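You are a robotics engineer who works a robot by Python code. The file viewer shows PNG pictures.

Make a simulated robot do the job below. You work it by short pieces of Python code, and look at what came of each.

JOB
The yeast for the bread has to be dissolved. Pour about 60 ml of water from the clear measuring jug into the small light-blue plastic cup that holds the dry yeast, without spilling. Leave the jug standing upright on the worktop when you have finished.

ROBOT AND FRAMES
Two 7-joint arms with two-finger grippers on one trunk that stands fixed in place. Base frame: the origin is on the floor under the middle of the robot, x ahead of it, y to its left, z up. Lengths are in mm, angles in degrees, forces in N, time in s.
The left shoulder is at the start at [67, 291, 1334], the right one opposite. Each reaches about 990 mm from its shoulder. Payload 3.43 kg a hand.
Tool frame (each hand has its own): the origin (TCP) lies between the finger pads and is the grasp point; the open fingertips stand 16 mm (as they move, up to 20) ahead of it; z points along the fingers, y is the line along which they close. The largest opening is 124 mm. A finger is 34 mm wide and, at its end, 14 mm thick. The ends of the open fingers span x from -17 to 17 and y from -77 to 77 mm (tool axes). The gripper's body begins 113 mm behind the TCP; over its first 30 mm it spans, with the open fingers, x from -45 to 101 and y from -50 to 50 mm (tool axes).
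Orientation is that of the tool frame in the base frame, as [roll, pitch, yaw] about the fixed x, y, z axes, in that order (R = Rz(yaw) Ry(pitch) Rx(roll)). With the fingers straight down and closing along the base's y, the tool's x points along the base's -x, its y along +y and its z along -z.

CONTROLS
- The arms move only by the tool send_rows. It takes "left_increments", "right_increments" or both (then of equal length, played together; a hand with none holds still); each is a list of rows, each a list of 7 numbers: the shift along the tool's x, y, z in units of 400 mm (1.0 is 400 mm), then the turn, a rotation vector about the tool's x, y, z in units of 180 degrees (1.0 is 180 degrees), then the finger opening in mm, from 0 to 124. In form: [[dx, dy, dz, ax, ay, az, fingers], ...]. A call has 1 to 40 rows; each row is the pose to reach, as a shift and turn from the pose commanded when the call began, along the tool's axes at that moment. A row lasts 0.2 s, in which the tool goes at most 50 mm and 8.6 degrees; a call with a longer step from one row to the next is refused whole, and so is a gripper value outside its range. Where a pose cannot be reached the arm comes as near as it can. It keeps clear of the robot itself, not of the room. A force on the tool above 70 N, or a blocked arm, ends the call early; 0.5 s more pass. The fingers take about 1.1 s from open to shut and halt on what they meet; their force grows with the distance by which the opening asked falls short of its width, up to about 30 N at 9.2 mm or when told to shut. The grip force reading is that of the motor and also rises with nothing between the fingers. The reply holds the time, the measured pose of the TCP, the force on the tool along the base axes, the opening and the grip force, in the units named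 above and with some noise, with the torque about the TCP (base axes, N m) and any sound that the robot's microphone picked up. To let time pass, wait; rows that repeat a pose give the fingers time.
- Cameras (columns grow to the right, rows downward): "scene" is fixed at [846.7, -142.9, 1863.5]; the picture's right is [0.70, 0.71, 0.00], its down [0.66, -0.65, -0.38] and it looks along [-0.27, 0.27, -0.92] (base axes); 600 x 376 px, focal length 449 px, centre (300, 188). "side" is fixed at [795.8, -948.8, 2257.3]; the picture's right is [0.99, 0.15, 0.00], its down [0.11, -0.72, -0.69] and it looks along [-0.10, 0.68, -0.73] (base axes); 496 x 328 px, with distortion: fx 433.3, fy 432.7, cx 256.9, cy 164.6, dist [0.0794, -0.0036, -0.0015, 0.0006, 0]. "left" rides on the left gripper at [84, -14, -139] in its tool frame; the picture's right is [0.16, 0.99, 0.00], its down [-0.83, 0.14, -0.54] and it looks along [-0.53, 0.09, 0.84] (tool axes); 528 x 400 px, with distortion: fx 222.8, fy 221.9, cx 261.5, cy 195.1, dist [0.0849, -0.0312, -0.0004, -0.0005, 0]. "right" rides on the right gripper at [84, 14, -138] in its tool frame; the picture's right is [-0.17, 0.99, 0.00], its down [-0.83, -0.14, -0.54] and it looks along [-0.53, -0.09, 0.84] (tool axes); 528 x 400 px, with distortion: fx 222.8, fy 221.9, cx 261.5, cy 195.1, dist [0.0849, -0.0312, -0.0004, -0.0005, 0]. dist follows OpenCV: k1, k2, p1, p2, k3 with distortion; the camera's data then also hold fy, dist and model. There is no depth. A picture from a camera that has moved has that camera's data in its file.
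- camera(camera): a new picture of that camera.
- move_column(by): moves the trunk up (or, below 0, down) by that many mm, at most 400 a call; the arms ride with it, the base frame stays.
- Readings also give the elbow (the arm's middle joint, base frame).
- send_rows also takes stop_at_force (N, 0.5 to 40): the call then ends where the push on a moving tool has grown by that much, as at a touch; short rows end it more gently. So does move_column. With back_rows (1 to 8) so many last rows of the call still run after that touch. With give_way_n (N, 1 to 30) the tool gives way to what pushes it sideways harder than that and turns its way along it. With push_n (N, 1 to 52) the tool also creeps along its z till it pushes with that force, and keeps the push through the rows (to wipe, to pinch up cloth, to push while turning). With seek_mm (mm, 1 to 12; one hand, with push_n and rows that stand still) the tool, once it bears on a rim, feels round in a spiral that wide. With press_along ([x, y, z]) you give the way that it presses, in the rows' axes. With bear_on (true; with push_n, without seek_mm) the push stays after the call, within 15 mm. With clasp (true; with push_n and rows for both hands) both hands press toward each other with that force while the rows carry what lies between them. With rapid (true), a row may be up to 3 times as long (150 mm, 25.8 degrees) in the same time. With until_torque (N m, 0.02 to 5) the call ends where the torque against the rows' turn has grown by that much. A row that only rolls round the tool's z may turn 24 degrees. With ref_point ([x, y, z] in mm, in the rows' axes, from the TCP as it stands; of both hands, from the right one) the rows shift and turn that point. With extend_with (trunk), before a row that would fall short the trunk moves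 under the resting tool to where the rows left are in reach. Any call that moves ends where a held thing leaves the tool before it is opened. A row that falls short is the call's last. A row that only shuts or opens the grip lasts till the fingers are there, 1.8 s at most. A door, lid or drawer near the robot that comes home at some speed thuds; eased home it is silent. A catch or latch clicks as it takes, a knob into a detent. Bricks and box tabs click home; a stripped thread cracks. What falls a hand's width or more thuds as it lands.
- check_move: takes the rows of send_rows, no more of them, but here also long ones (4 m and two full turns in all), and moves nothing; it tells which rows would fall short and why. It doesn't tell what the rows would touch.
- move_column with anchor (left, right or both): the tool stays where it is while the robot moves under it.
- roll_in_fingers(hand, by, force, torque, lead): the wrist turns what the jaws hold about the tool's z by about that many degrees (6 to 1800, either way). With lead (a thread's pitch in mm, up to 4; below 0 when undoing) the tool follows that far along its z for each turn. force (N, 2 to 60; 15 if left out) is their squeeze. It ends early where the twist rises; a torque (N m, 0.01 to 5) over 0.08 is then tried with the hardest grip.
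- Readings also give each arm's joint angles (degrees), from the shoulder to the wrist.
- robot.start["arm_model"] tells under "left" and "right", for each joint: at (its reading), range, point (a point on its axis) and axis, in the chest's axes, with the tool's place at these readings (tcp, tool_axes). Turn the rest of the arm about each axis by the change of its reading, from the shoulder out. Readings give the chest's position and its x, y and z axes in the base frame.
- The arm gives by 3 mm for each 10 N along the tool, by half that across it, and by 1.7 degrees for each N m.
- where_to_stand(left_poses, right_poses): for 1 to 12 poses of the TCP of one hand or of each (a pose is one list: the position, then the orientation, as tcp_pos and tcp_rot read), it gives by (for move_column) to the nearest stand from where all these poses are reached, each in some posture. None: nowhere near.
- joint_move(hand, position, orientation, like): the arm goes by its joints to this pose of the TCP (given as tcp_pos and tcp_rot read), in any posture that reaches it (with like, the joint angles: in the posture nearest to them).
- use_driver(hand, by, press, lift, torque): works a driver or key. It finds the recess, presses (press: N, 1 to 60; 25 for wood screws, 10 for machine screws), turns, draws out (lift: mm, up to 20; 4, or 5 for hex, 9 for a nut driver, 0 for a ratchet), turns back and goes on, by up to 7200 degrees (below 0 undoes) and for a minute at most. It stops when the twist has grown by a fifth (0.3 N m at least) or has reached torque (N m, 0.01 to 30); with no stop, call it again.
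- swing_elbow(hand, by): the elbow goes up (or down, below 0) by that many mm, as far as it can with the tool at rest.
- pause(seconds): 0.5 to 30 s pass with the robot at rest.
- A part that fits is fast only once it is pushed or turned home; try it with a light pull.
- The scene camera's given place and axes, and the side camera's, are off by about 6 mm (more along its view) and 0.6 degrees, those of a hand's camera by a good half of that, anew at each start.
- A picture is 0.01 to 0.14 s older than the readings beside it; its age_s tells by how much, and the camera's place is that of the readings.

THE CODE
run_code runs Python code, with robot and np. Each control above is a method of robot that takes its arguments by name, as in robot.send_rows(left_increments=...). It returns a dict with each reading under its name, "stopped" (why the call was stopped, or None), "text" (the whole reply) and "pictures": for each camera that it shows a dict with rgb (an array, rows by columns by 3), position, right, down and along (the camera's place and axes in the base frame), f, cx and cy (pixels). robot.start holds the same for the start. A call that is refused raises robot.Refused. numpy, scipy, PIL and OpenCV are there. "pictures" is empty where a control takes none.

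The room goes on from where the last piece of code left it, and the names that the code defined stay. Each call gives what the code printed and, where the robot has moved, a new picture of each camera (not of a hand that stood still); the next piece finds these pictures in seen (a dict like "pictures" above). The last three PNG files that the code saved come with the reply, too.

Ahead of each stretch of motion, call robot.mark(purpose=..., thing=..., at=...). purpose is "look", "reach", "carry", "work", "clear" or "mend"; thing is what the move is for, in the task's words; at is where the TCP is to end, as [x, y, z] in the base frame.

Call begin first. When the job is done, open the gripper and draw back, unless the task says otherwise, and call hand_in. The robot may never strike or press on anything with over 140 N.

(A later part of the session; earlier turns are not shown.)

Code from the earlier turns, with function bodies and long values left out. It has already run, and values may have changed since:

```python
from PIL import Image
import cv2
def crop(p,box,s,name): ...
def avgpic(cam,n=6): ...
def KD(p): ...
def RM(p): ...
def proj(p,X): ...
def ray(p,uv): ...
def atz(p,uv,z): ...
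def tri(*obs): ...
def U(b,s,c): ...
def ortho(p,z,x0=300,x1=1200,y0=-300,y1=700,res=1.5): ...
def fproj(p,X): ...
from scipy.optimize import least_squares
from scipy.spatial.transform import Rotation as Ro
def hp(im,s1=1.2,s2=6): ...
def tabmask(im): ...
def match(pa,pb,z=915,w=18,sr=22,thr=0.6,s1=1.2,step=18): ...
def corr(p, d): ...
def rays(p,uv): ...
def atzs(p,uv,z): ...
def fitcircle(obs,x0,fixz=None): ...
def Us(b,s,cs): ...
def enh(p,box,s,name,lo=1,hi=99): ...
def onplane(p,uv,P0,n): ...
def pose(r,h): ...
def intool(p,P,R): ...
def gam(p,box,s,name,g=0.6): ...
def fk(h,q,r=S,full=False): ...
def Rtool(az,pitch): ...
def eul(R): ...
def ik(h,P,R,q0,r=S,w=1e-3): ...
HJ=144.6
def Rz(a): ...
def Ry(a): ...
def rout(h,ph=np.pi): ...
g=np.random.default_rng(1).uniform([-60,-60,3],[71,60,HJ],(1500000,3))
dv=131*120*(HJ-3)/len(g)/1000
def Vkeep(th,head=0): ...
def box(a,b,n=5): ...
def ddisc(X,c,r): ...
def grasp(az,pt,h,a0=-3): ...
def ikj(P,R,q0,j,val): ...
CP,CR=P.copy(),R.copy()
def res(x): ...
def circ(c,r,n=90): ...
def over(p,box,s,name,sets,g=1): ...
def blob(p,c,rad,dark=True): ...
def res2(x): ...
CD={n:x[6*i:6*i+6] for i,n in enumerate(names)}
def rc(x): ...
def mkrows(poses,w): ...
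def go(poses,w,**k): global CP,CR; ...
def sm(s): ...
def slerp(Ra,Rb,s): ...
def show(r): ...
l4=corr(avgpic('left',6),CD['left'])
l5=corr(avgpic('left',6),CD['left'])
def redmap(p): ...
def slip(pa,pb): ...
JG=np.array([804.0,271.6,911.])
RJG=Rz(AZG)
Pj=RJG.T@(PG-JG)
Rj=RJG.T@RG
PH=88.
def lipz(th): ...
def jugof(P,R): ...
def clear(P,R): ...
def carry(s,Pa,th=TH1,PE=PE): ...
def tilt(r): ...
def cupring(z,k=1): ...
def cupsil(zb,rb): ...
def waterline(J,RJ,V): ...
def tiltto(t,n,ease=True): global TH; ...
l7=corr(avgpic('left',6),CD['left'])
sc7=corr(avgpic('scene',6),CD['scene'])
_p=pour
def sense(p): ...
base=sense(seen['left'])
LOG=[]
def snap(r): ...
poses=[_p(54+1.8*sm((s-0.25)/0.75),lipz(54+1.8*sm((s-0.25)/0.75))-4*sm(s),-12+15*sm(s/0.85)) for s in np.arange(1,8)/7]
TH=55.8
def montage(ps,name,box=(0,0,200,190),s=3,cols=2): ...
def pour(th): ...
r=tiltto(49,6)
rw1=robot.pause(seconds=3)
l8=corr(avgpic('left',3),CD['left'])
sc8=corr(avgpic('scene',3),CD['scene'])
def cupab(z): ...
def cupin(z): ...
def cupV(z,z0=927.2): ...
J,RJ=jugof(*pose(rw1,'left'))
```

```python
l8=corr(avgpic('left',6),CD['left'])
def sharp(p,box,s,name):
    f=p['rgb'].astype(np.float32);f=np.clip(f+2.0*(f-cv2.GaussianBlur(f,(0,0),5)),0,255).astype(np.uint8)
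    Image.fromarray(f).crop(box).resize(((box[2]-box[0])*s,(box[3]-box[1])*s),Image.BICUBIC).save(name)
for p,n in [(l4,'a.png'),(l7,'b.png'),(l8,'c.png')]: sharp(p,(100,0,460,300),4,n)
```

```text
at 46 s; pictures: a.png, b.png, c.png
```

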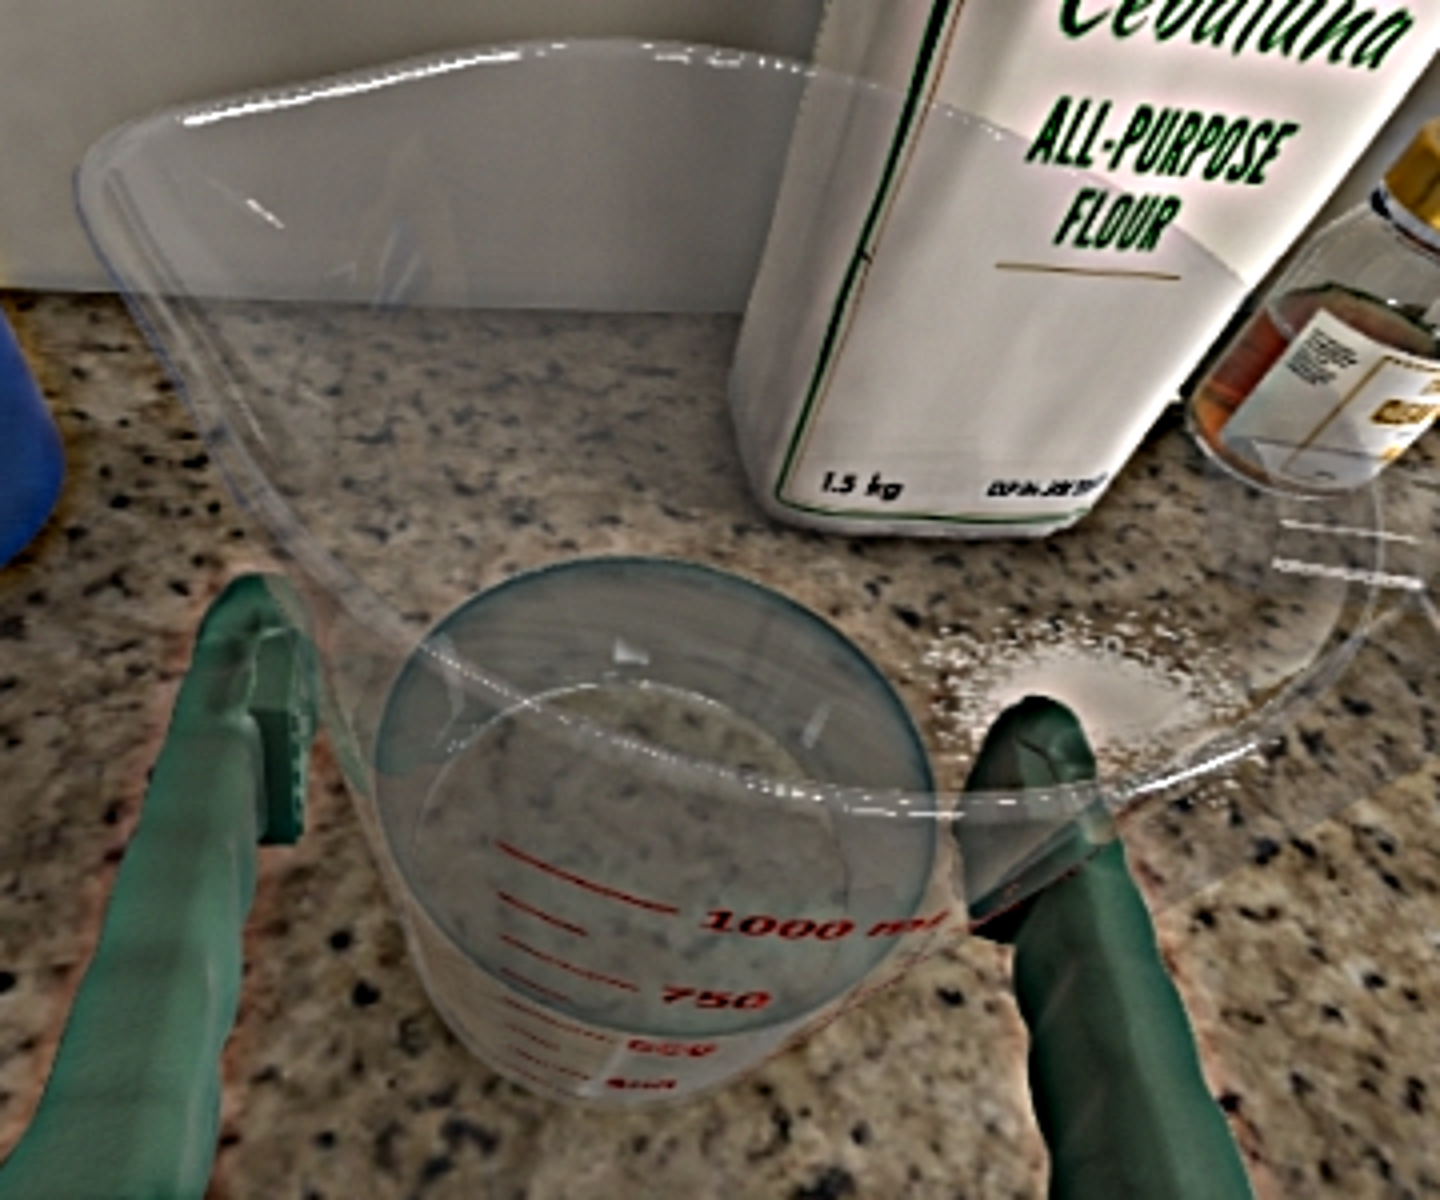

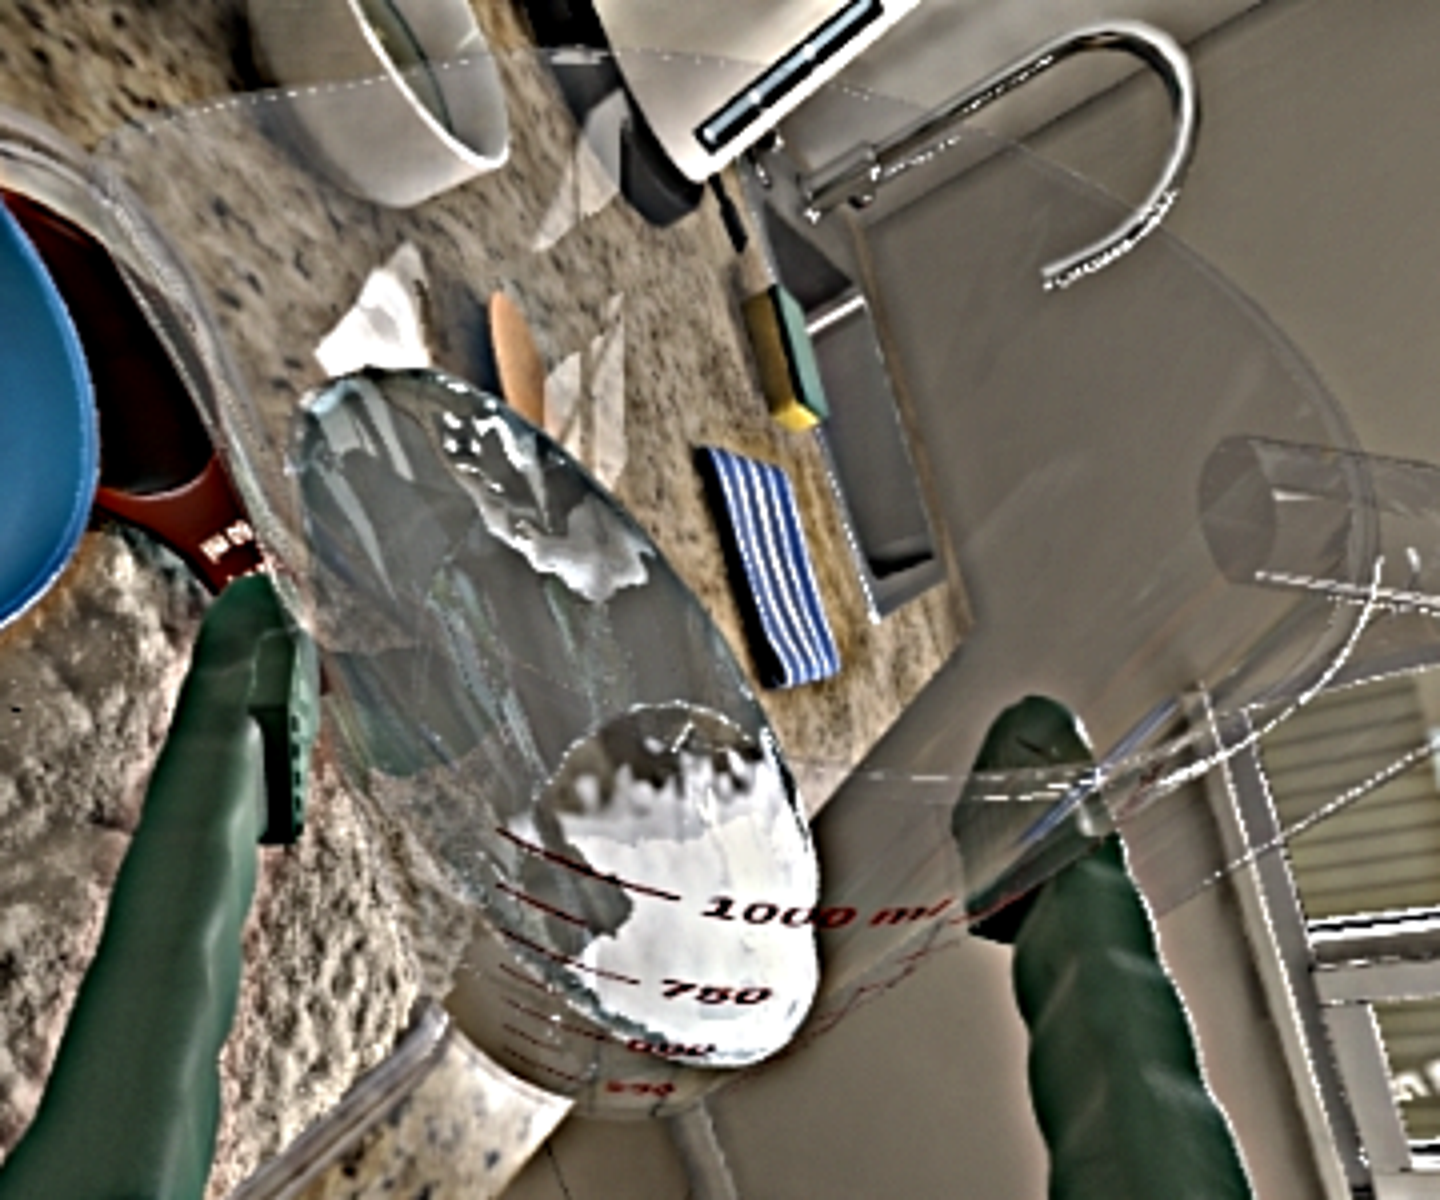

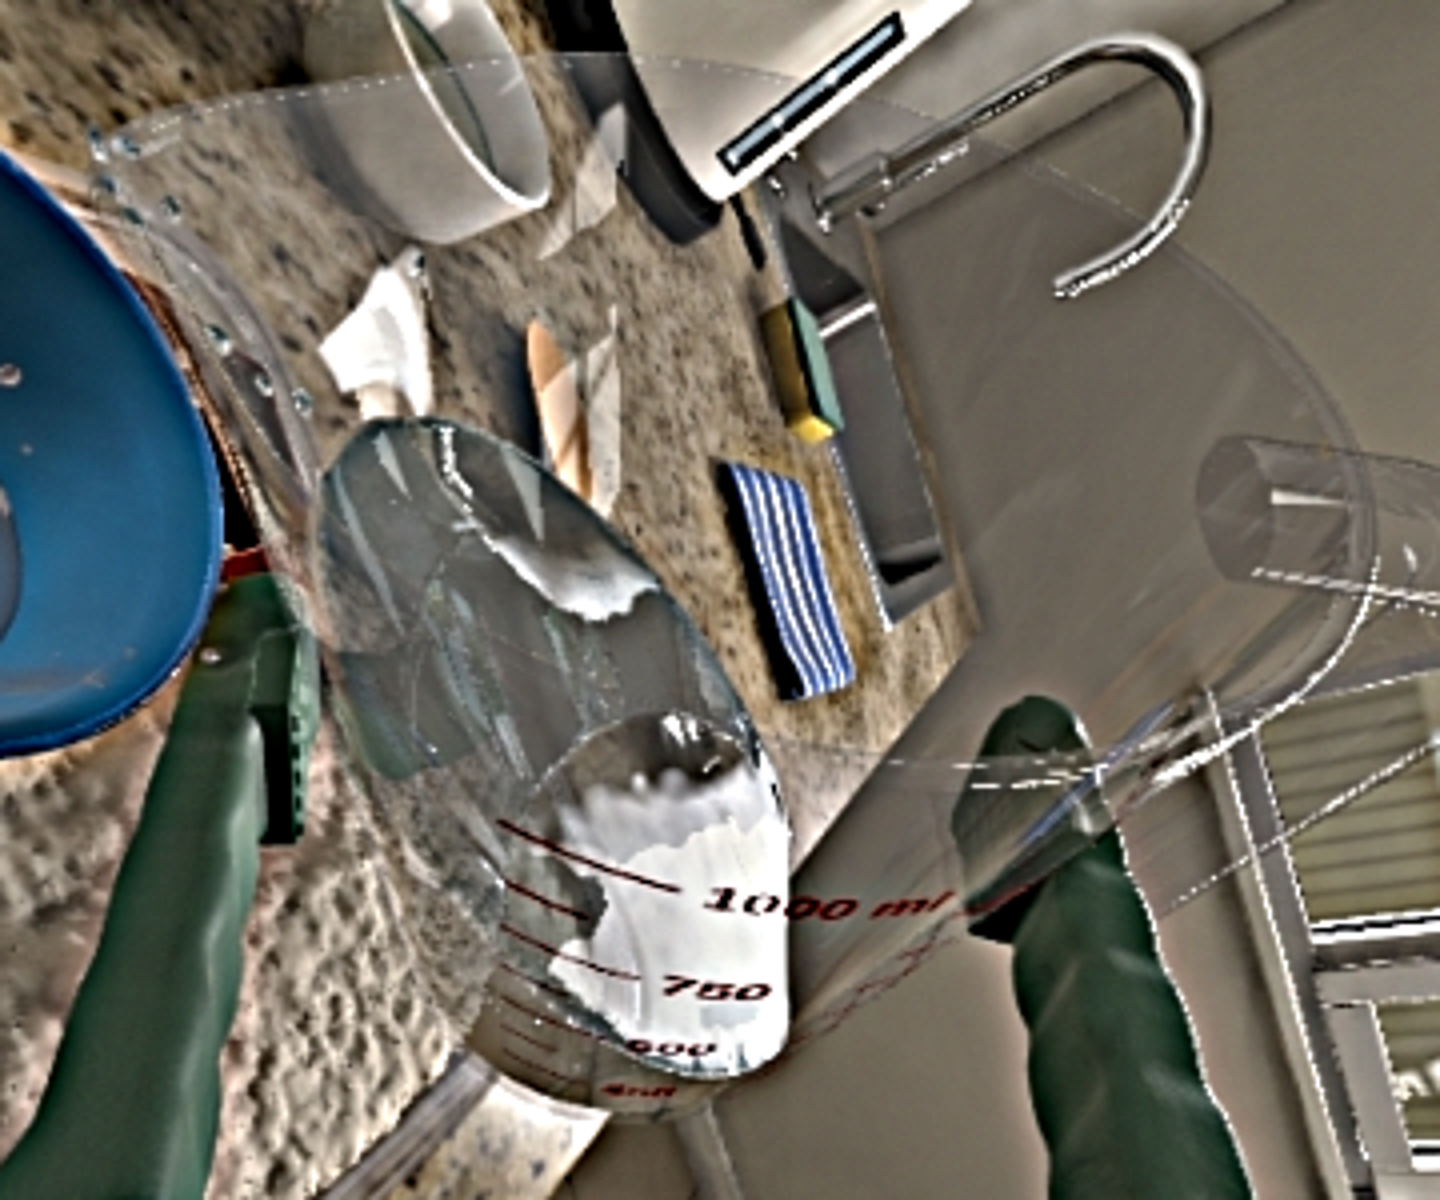

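```python
bb=((100,0),4)
def tocam(p): q=dict(p);q['position']=np.zeros(3);q['right'],q['down'],q['along']=np.eye(3);return q
c4=intool(l4,JG,RJG)  # camera in the jug frame
w4=Us(*bb,[(620,555),(500,584),(410,665),(376,770),(420,905),(530,1000),(680,1037),(820,1005),(910,915),(938,810),(900,680),(780,587)])
r4=Us(*bb,[(600,36),(720,46),(810,66),(1000,130),(1160,218),(1245,285),(1385,540),(1350,655),(1260,745),(930,817),(780,800)])
fw=fitcircle([(c4,w4)],[0,0,60,51],fixz=61.);fr=fitcircle([(c4,r4)],[0,0,144,59],fixz=144.3);print(fw,fr)
c4['position']=c4['position']-np.r_[(fw[0][:2]+fr[0][:2])/2,0]
def cone(c,uv,dr=0,far=False):
    out=[];k=(59.4-48.6)/HJ;o=np.array(c['position'])
    for d in rays(c,uv):
        r0=48.6+dr+k*o[2];t=np.roots([d[0]**2+d[1]**2-(k*d[2])**2,2*(o[0]*d[0]+o[1]*d[1]-r0*k*d[2]),o[0]**2+o[1]**2-r0**2]).real
        out.append(o+d*(t.max() if far else t.min()))
    return np.array(out)
def cen(p,b):
    m=redmap(p)[b[1]:b[3],b[0]:b[2]];m=np.clip(m-np.median(m)-0.012,0,None);yy,xx=np.mgrid[b[1]:b[3],b[0]:b[2]];return [(m*(xx+.5)).sum()/m.sum(),(m*(yy+.5)).sum()/m.sum()]
mk={4:[(497,843),(683,911),(500,893),(586,935),(775,926),(716,998),(672,1048),(643,1084)],7:[(497,828),(682,899),(498,883),(585,925),(773,913),(716,993),(671,1048),(641,1088)],8:[(498,820),(682,891),(500,878),(588,917),(773,906),(717,989),(672,1047),(640,1091)]}
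rm={7:[(590,45),(680,53),(850,92),(1080,177),(1250,300),(1340,410),(1380,540),(1345,660),(1250,742),(1010,800)],8:[(600,53),(750,70),(1060,173),(1250,300),(1340,410),(1378,540),(1335,660),(1240,738),(1010,788)]}
wl={7:[(380,367),(450,375),(520,412),(600,485),(670,565),(730,655),(775,735),(812,835),(819,960),(790,1040),(720,1068),(640,1050)],8:[(400,417),(460,421),(540,460),(610,525),(680,605),(740,700),(775,780),(720,1080),(650,1062)]}
M3=cone(c4,Us(*bb,mk[4]));print('marks',M3)
gc=g[np.hypot(g[:,0],g[:,1])<48.6+(59.4-48.6)*g[:,2]/HJ-1.3]
print('V upright',(gc[:,2]<61).sum()*dv,[(round(h,1),round((gc[:,2]<h).sum()*dv)) for h in M3[:,2]])
CJ={}
for k,p in [(7,l7),(8,l8)]:
    def f(x):
        c=intool(c4,x[:3]+[0,0,80]-Ro.from_rotvec(np.radians(x[3:])).apply([0,0,80]),Ro.from_rotvec(np.radians(x[3:])).as_matrix());CJ[k]=c
        return np.r_[(fproj(c,M3)-Us(*bb,mk[k])).ravel()/.4,(np.hypot(*atzs(c,Us(*bb,rm[k]),144.3)[:,:2].T)-fr[0][3])/.7,x/[.5,2,2,5,.3,.5]]
    s=least_squares(f,np.zeros(6));f(s.x);c=CJ[k];up=RM(c).T@RM(p)@[0,0,1]
    W=np.vstack([cone(c,Us(*bb,wl[k][:-2]),-1.3,True),cone(c,Us(*bb,wl[k][-2:]),-1.3,False)]);lev=W@up;zz=np.sort(gc@up)
    print(k,s.x,'up',up,np.degrees(np.arccos(up[2])),'\n h',W[:,2],'\n lev',lev,'\n V',np.searchsorted(zz,lev)*dv)
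    if k==8: SL=s.x
```

```text
(array([-1.63, -0.71, 61.  , 51.78]), array([-0.5, -0.5, -0.6,  0.3,  0.6,  0.6,  0.2, -0.3, -1.2, -0.7,  1.7,  0.5,  0. ])) (array([ -0.4 ,  -0.86, 144.3 ,  60.28]), array([ 0.3,  0.4, -0.4, -0.4, -0.1,  0.1,  0.4, -0. ,  0.1, -0.1, -0.2,  0. ]))
marks [[ 23.21  52.44 117.07]
 [  4.48  57.23 117.93]
 [ 22.81  51.5  103.43]
 [ 12.69  54.84 102.94]
 [ -4.75  57.18 117.45]
 [ -5.15  55.02  89.17]
 [ -5.1   52.68  57.88]
 [ -5.52  50.1   24.16]]
V upright 450.854705856 [(np.float64(117.1), 963), (np.float64(117.9), 972), (np.float64(103.4), 831), (np.float64(102.9), 826), (np.float64(117.5), 967), (np.float64(89.2), 698), (np.float64(57.9), 424), (np.float64(24.2), 155)]
7 [ 0.03 -0.27 -0.55  1.19 -0.1  -0.33] up [-0.75  0.01  0.66] 48.717135351095784 
 h [114.51 107.37  96.81  79.09  60.    39.54  24.46  11.47   7.45  29.82  26.07  49.39] 
 lev [36.2  36.72 37.   36.59 36.99 37.43 39.07 40.57 39.88 44.5  32.61 34.12] 
 V [419.99 426.39 429.89 424.78 429.75 435.36 456.83 476.13 467.41 527.88 375.53 394.22]
8 [-0.23 -0.53 -0.79  1.8  -0.05 -0.57] up [-0.75  0.02  0.66] 48.872658871996556 
 h [106.05  99.66  87.06  70.17  50.26  28.47  12.6    8.94  41.43] 
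 lev [31.07 31.71 32.44 32.13 32.91 33.51 33.38 24.39 31.29] 
 V [358.4  366.19 374.9  371.22 380.7  388.32 386.6  282.24 361.15]
at 46 s; pictures: none, as the robot has not moved
```

```python
from scipy.ndimage import map_coordinates,gaussian_filter1d
def levprofile(p,c,phs,lev0):
    up=RM(c).T@RM(p)@[0,0,1];k=(59.4-48.6)/HJ;ls=np.arange(lev0-9,lev0+9,.1);f=p['rgb'].astype(float);out=[]
    for ph in np.radians(phs):
        e=np.array([np.cos(ph),np.sin(ph),0]);h=(ls-47.3*e@up)/(k*e@up+up[2]);X=np.outer(47.3+k*h,e)+np.outer(h,[0,0,1])
        uv=fproj(c,X)-.5;out.append(np.stack([map_coordinates(f[...,i],uv.T[::-1],order=3) for i in range(3)],1))
    return ls,np.array(out),np.sort(gc@up)
phs=np.arange(-15,-135,-1.);ims=[];VV=[]
for p,c in [(l7,CJ[7]),(l8,CJ[8])]:
    ls,o,zz=levprofile(p,c,phs,35);ims.append(cv2.resize(np.clip(o.transpose(1,0,2)[::-1]*1.5,0,255).astype(np.uint8),None,fx=10,fy=2))
    v=[]
    for i in range(0,120,10):
        d=gaussian_filter1d(o[i:i+10,:,0].mean(0),3,order=1);m=np.abs(ls-(37 if p is l7 else 32.7))<2.5;v.append(np.searchsorted(zz,ls[m][d[m].argmax()])*dv)
    VV.append(v)
VV=np.array(VV);print(VV.round(),(VV[0]-VV[1]).round())
Image.fromarray(np.vstack(ims)).save('a.png')
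montage([l[2] for l in LOG[:4]],'b.png',box=(0,55,140,170),s=5)
im=np.hstack([sc7['rgb'][285:376,255:385],sc8['rgb'][285:376,255:385]]);Image.fromarray(im).resize((260*6,91*6),Image.BICUBIC).save('c.png')
```

```text
[[421. 421. 409. 422. 427. 430. 434. 432. 445. 451. 455. 399.]
 [361. 361. 358. 362. 367. 371. 382. 381. 382. 390. 397. 361.]] [60. 60. 51. 60. 60. 59. 52. 52. 64. 60. 58. 38.]
at 46 s; pictures: a.png, b.png, c.png
```

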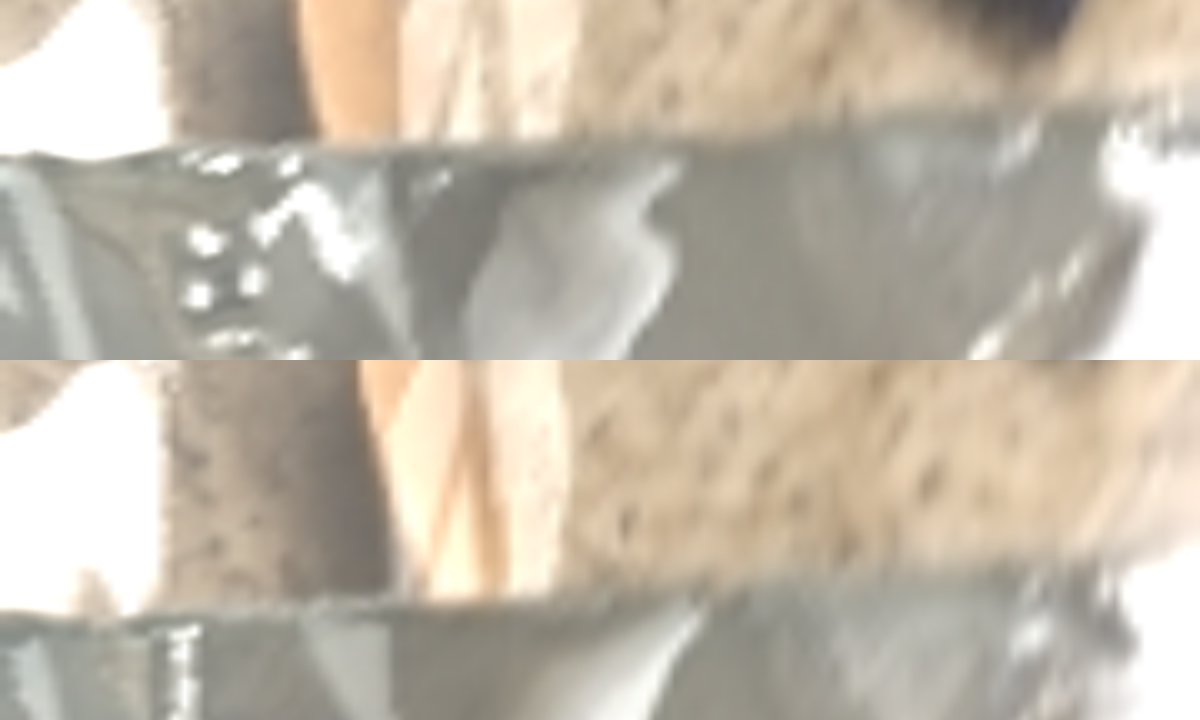

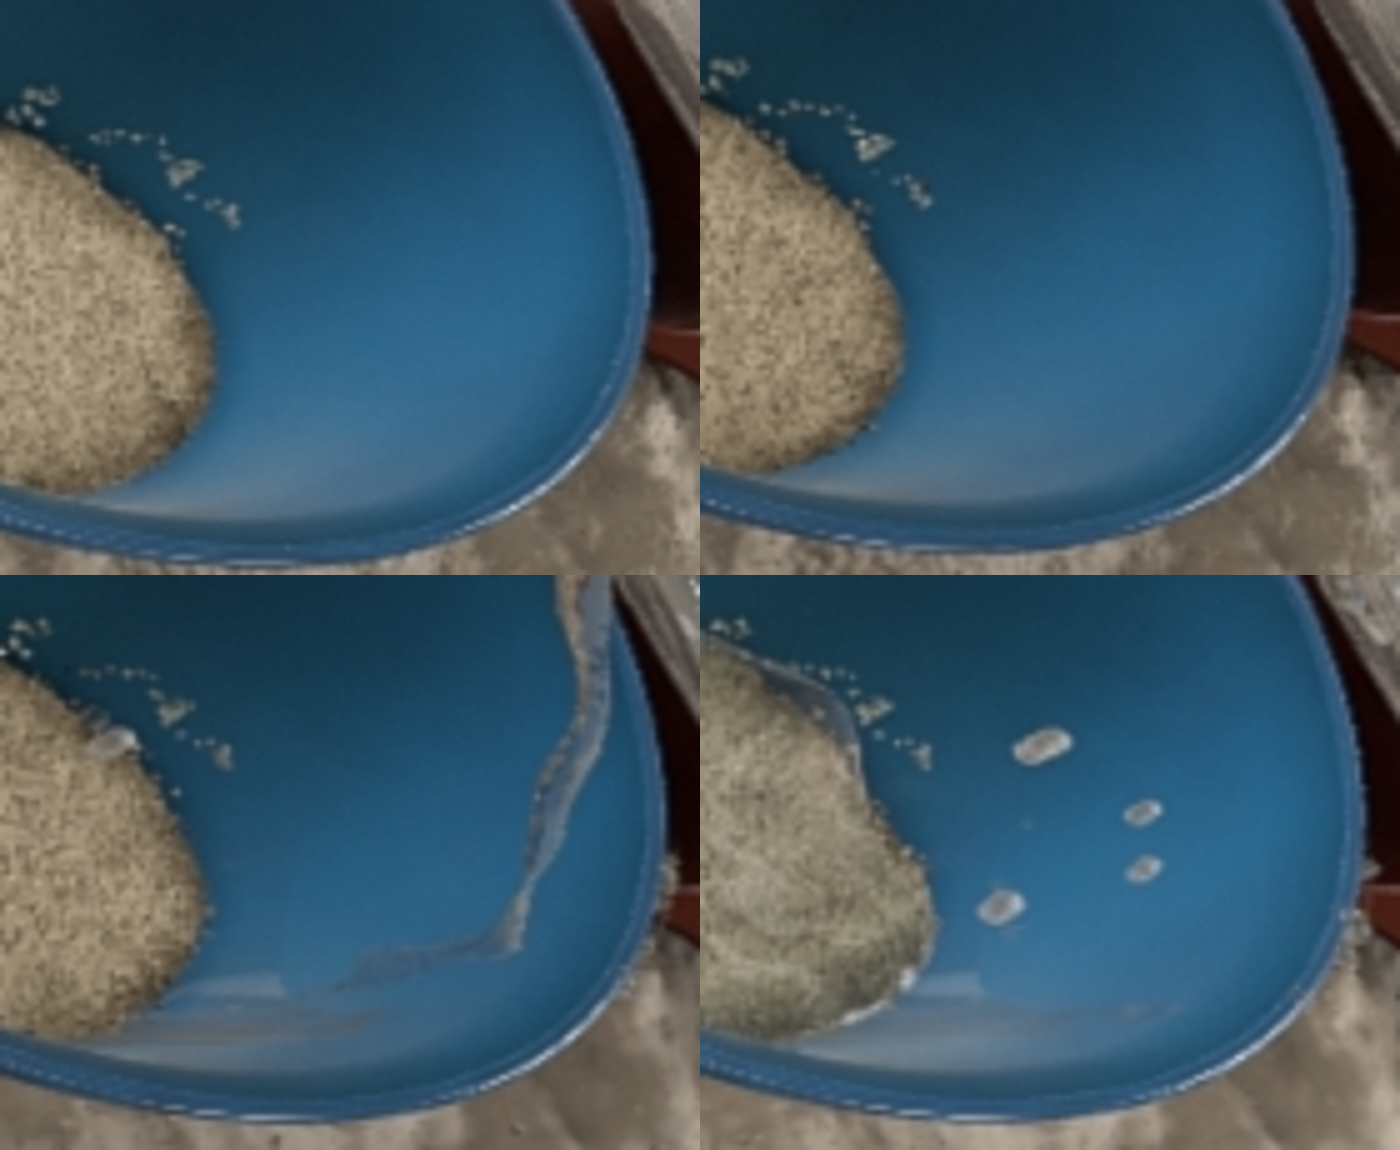

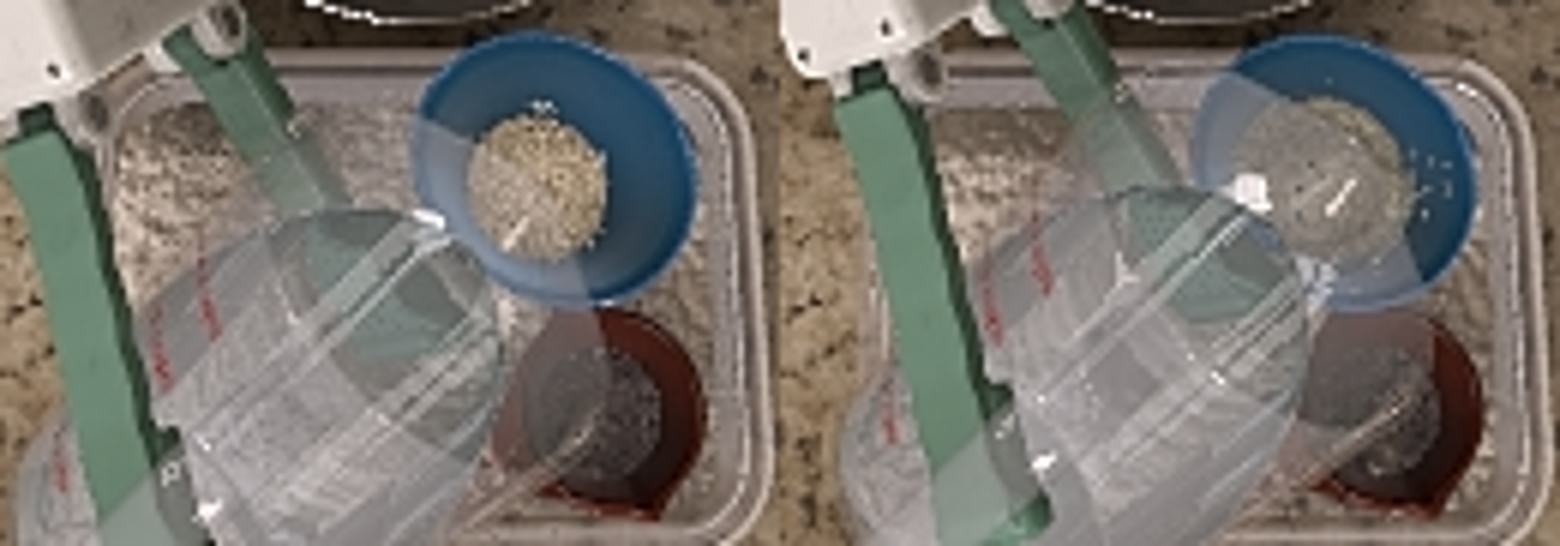

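```python
Pj0,Rj0=Pj.copy(),Rj.copy()
def setslip(x):
    global Pj,Rj
    Q=Ro.from_rotvec(np.radians(x[3:])).as_matrix();o=x[:3]+[0,0,80]-Q@[0,0,80];Pj=Q.T@(Pj0-o);Rj=Q.T@Rj0
setslip(SL)
PU=np.array([832,-100,1085.]);RU=Rz(PH)@Rj
poses=[(CP+(PU-CP)*np.array([sm(s),sm(s),sm(s/0.85)]),slerp(CR,RU,sm(s))) for s in np.arange(1,14)/13]
cl=np.array([clear(*p) for p in poses]);print(cl.min(0),cl[0])
assert cl[:,:4].min()>4 and (cl.min(0)[:4]>=np.minimum(cl[0][:4]-2,12)).all()
robot.mark(purpose='carry',thing='clear measuring jug',at=PU.tolist())
r=go(poses,85);show(r)
l9=corr(avgpic('left',6),CD['left']);sc9=corr(avgpic('scene',3),CD['scene']);print(slip(l8,l9))
sharp(l9,(100,0,460,300),4,'a.png');crop(sc9,(255,275,395,376),8,'b.png');crop(l9,(0,100,300,400),4,'c.png')
```

```text
[ 20.  65.   2.  29. 954.] [ 20.  65.   2.  29. 954.]
Traceback (most recent call last):
  File "code32", line 10, in <module>
    assert cl[:,:4].min()>4 and (cl.min(0)[:4]>=np.minimum(cl[0][:4]-2,12)).all()
           ^^^^^^^^^^^^^^^^^^^^^^^^^^^^^^^^^^^^^^^^^^^^^^^^^^^^^^^^^^^^^^^^^^^^^^
AssertionError
at 46 s; pictures: none, as the robot has not moved
```

```python
print(cl[:,2])
robot.mark(purpose='carry',thing='clear measuring jug',at=PU.tolist())
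r=go(poses,85);show(r)
l9=corr(avgpic('left',6),CD['left']);sc9=corr(avgpic('scene',3),CD['scene']);print(slip(l8,l9))
sharp(l9,(100,0,460,300),4,'a.png');crop(sc9,(255,275,395,376),8,'b.png');crop(l9,(0,100,300,400),4,'c.png')
```

```text
[ 2.  5. 13.  9. 12. 24. 37. 49. 60. 69. 74. 77. 78.]
time_s: 50.2
left_tcp_pos: [833.3, -100.3, 1086.8]
left_tcp_rot: [179.7, -66.6, -0.6]
left_ft_force: [0.6, 1.0, -5.7]
left_wrist_torque: [0.03, 0.03, -0.03]
left_width: 123.1
left_gripper_force: 28.2
left_joint angles: [99.4, -8.1, -87.0, 55.6, -17.8, -62.0, -77.3]
left_elbow: [435.1, 203.8, 1242.1]
left joints allow a turn about the tool's z of: [40.0, -130.0]
chest position: [50.2, -0.7, 1343.1]
[[-0.05 -0.45  0.75]
 [ 0.15 -0.25  0.92]]
at 54 s; pictures: scene, left, side, a.png, b.png, c.png
```

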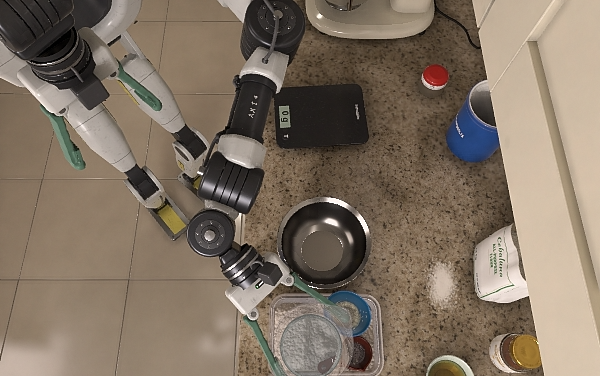

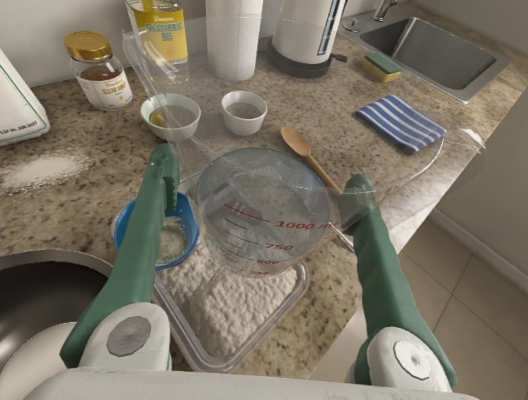

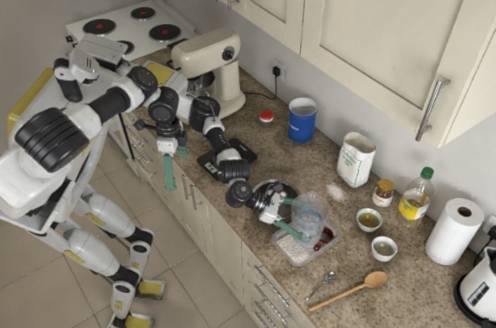

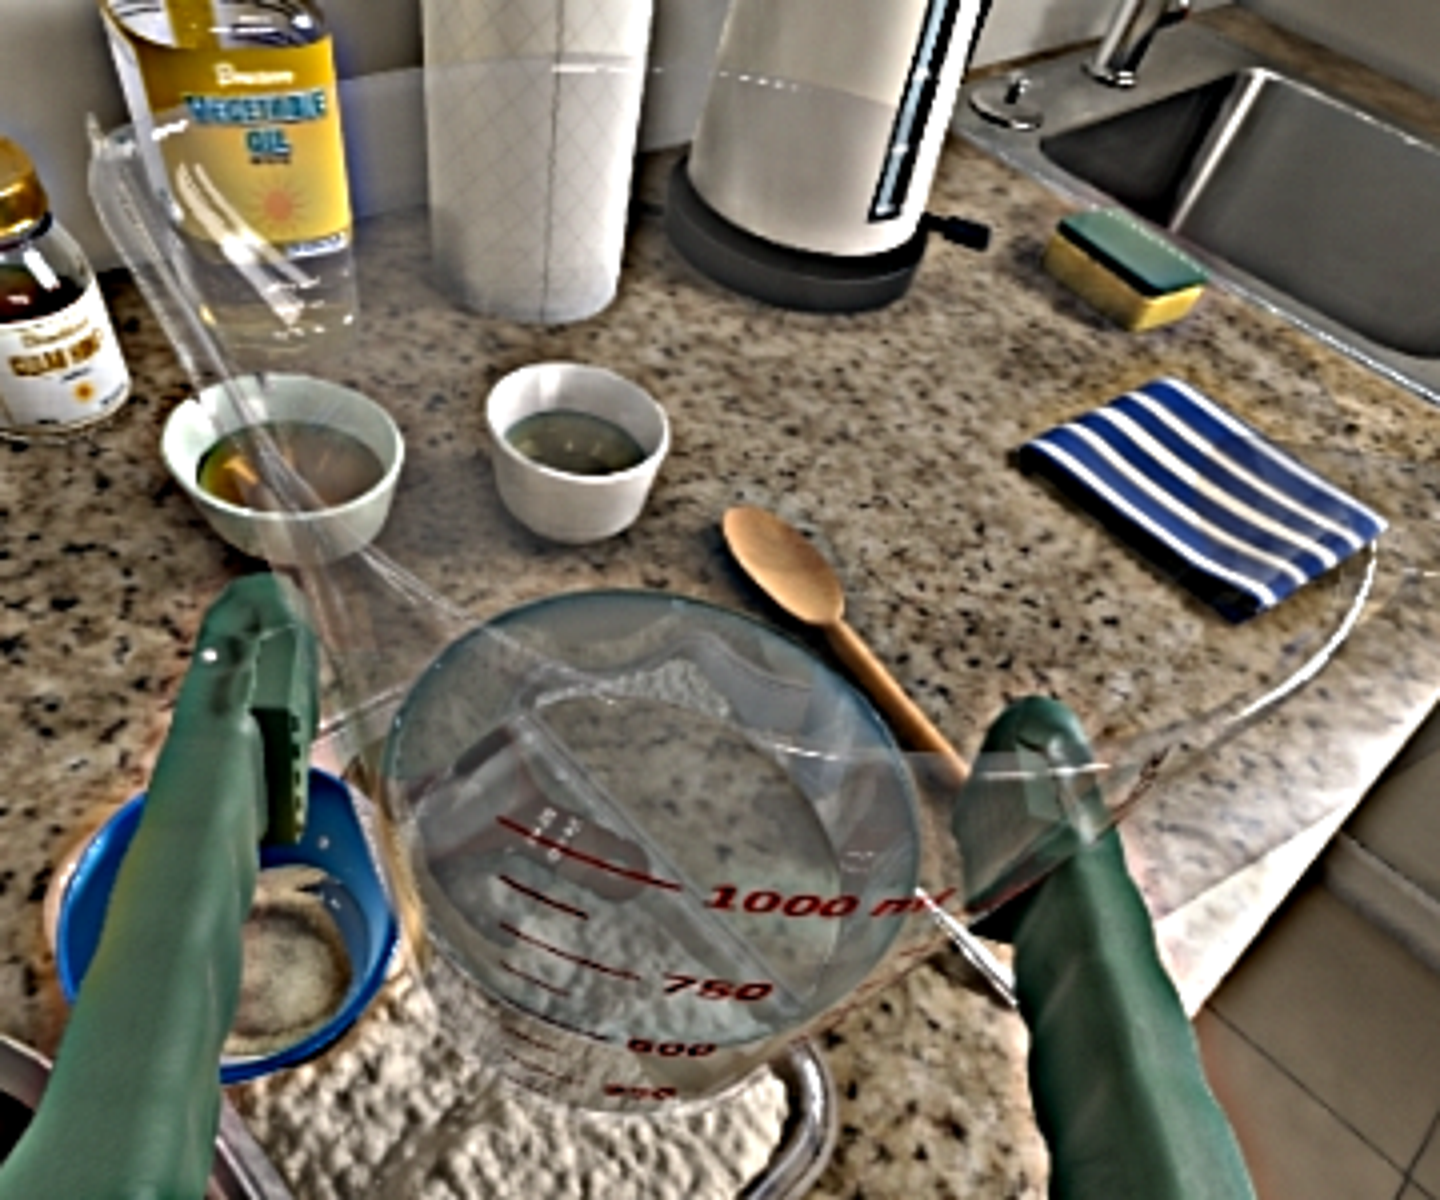

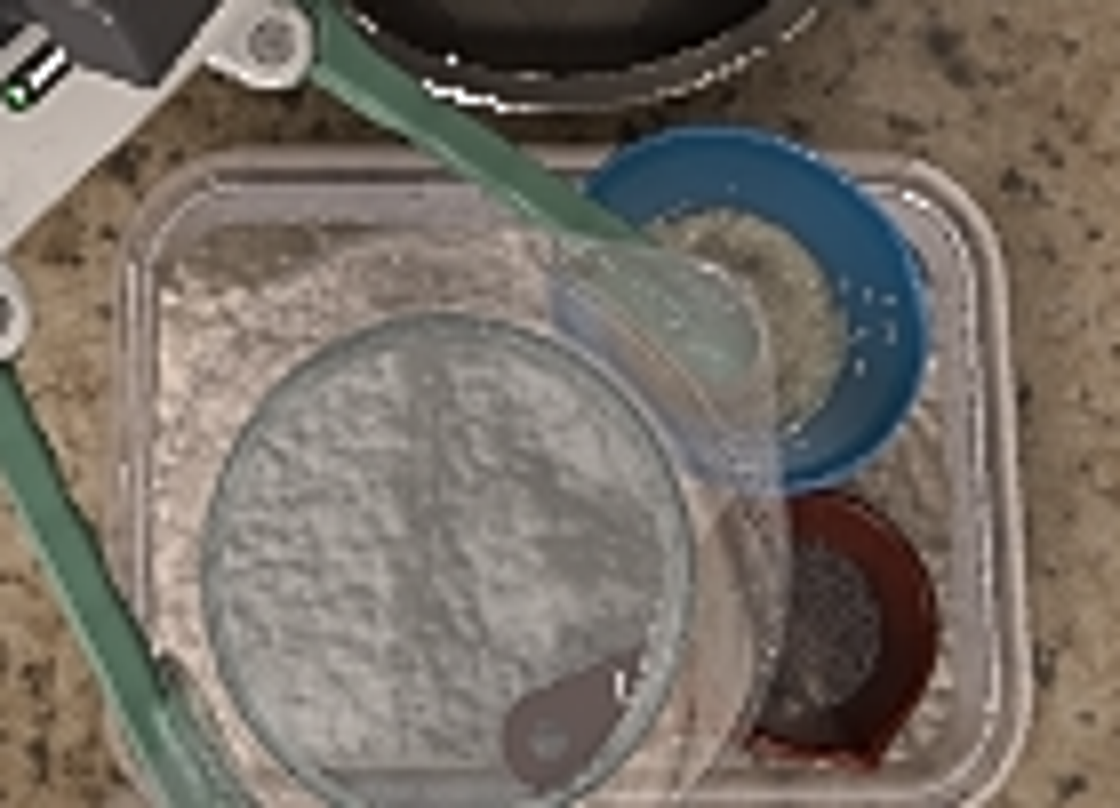

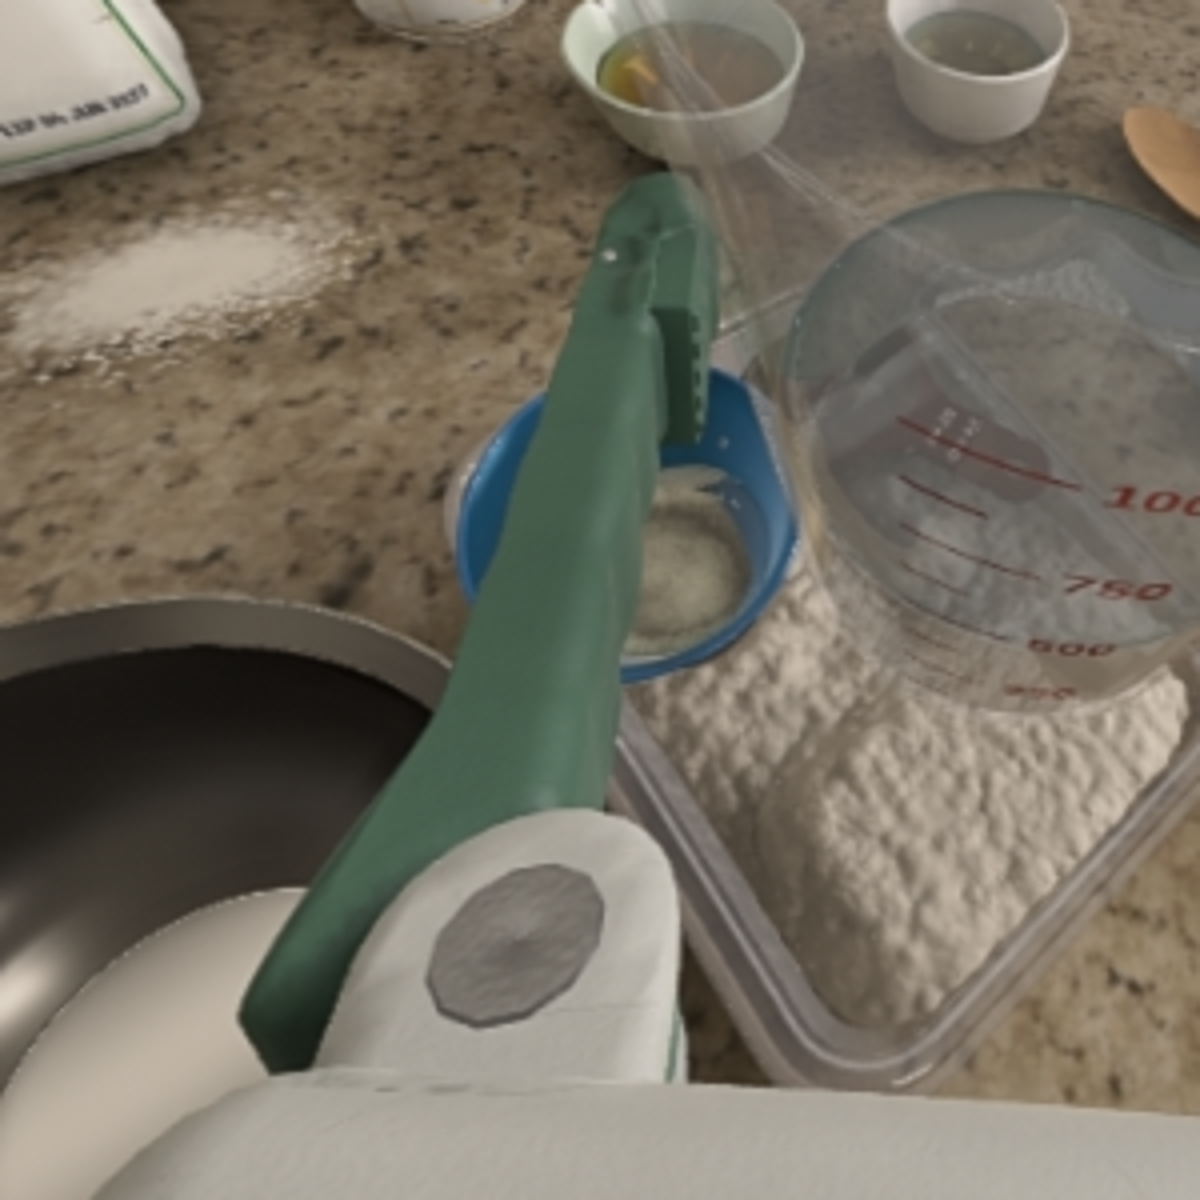

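```python
l9=corr(avgpic('left',4),CD['left'])
mk[9]=[(498,818),(682,889),(500,876),(588,916),(773,904),(717,988),(672,1048),(640,1092)]
def fitslip(p,mks,rims):
    def cam(x): Q=Ro.from_rotvec(np.radians(x[3:]));return intool(c4,x[:3]+[0,0,80]-Q.apply([0,0,80]),Q.as_matrix())
    def f(x):
        c=cam(x);return np.r_[(fproj(c,M3)-Us(*bb,mks)).ravel()/.4,(np.hypot(*atzs(c,Us(*bb,rims),144.3)[:,:2].T)-fr[0][3])/.7,x/[.5,2,2,5,.3,.5]]
    s=least_squares(f,np.zeros(6));return s.x,cam(s.x)
SL9,c9=fitslip(l9,mk[9],[(1375,540),(1332,660),(1236,737),(1010,785)]);print(SL9)
ims=[]
for p,c,l0 in [(l4,c4,61),(l5,c4,61),(l9,c9,54)]:
    ls,o,zz=levprofile(p,c,np.arange(-15,-165,-1.),57.5);ims.append(cv2.resize(np.clip(o.transpose(1,0,2)[::-1]*1.5,0,255).astype(np.uint8),None,fx=8,fy=2))
    v=[]
    for i in range(0,150,15):
        d=gaussian_filter1d(o[i:i+15,:,0].mean(0),4,order=1);m=np.abs(ls-l0)<4;v.append(np.searchsorted(zz,ls[m][d[m].argmax()])*dv)
    print(np.round(v),np.median(v),RM(c).T@RM(p)@[0,0,1])
Image.fromarray(np.vstack(ims)).save('a.png');crop(l9,(100,0,460,300),4,'b.png')
w9=Us(*bb,[(630,589),(500,618),(415,690),(386,780),(420,905),(530,1003),(690,1047),(820,1005),(898,925),(920,830),(885,715),(780,625)])
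for p,w in [(l4,w4),(l9,w9)]:
    f_=fitcircle([(p,w)],[*p['position'][:2]+[90,20],p['position'][2]-140,51],fixz=p['position'][2]-140);print(f_)
```

```text
[-0.28 -0.56 -1.05  2.07 -0.03 -0.64]
[444. 442. 440. 441. 440. 441. 442. 445. 445. 445.] 441.53983872 [0. 0. 1.]
[447. 445. 444. 442. 442. 441. 440. 442. 442. 440.] 442.419831744 [0. 0. 1.]
[393. 391. 386. 388. 385. 385. 384. 425. 410. 381.] 387.25777324800003 [-0.    0.01  1.  ]
(array([808.79, 271.46, 966.94,  53.72]), array([-0.6, -0.6, -0.6,  0.3,  0.6,  0.7,  0.2, -0.3, -1.2, -0.7,  1.8,  0.5,  0. ]))
(array([ 840.15, -104.25, 1073.89,   51.11]), array([-0.6, -0.6,  0.2,  0.3,  0.3, -0.1,  0.6, -0.6, -0.6, -0.3,  1. ,  0.5,  0. ]))
at 60 s; pictures: a.png, b.png
```

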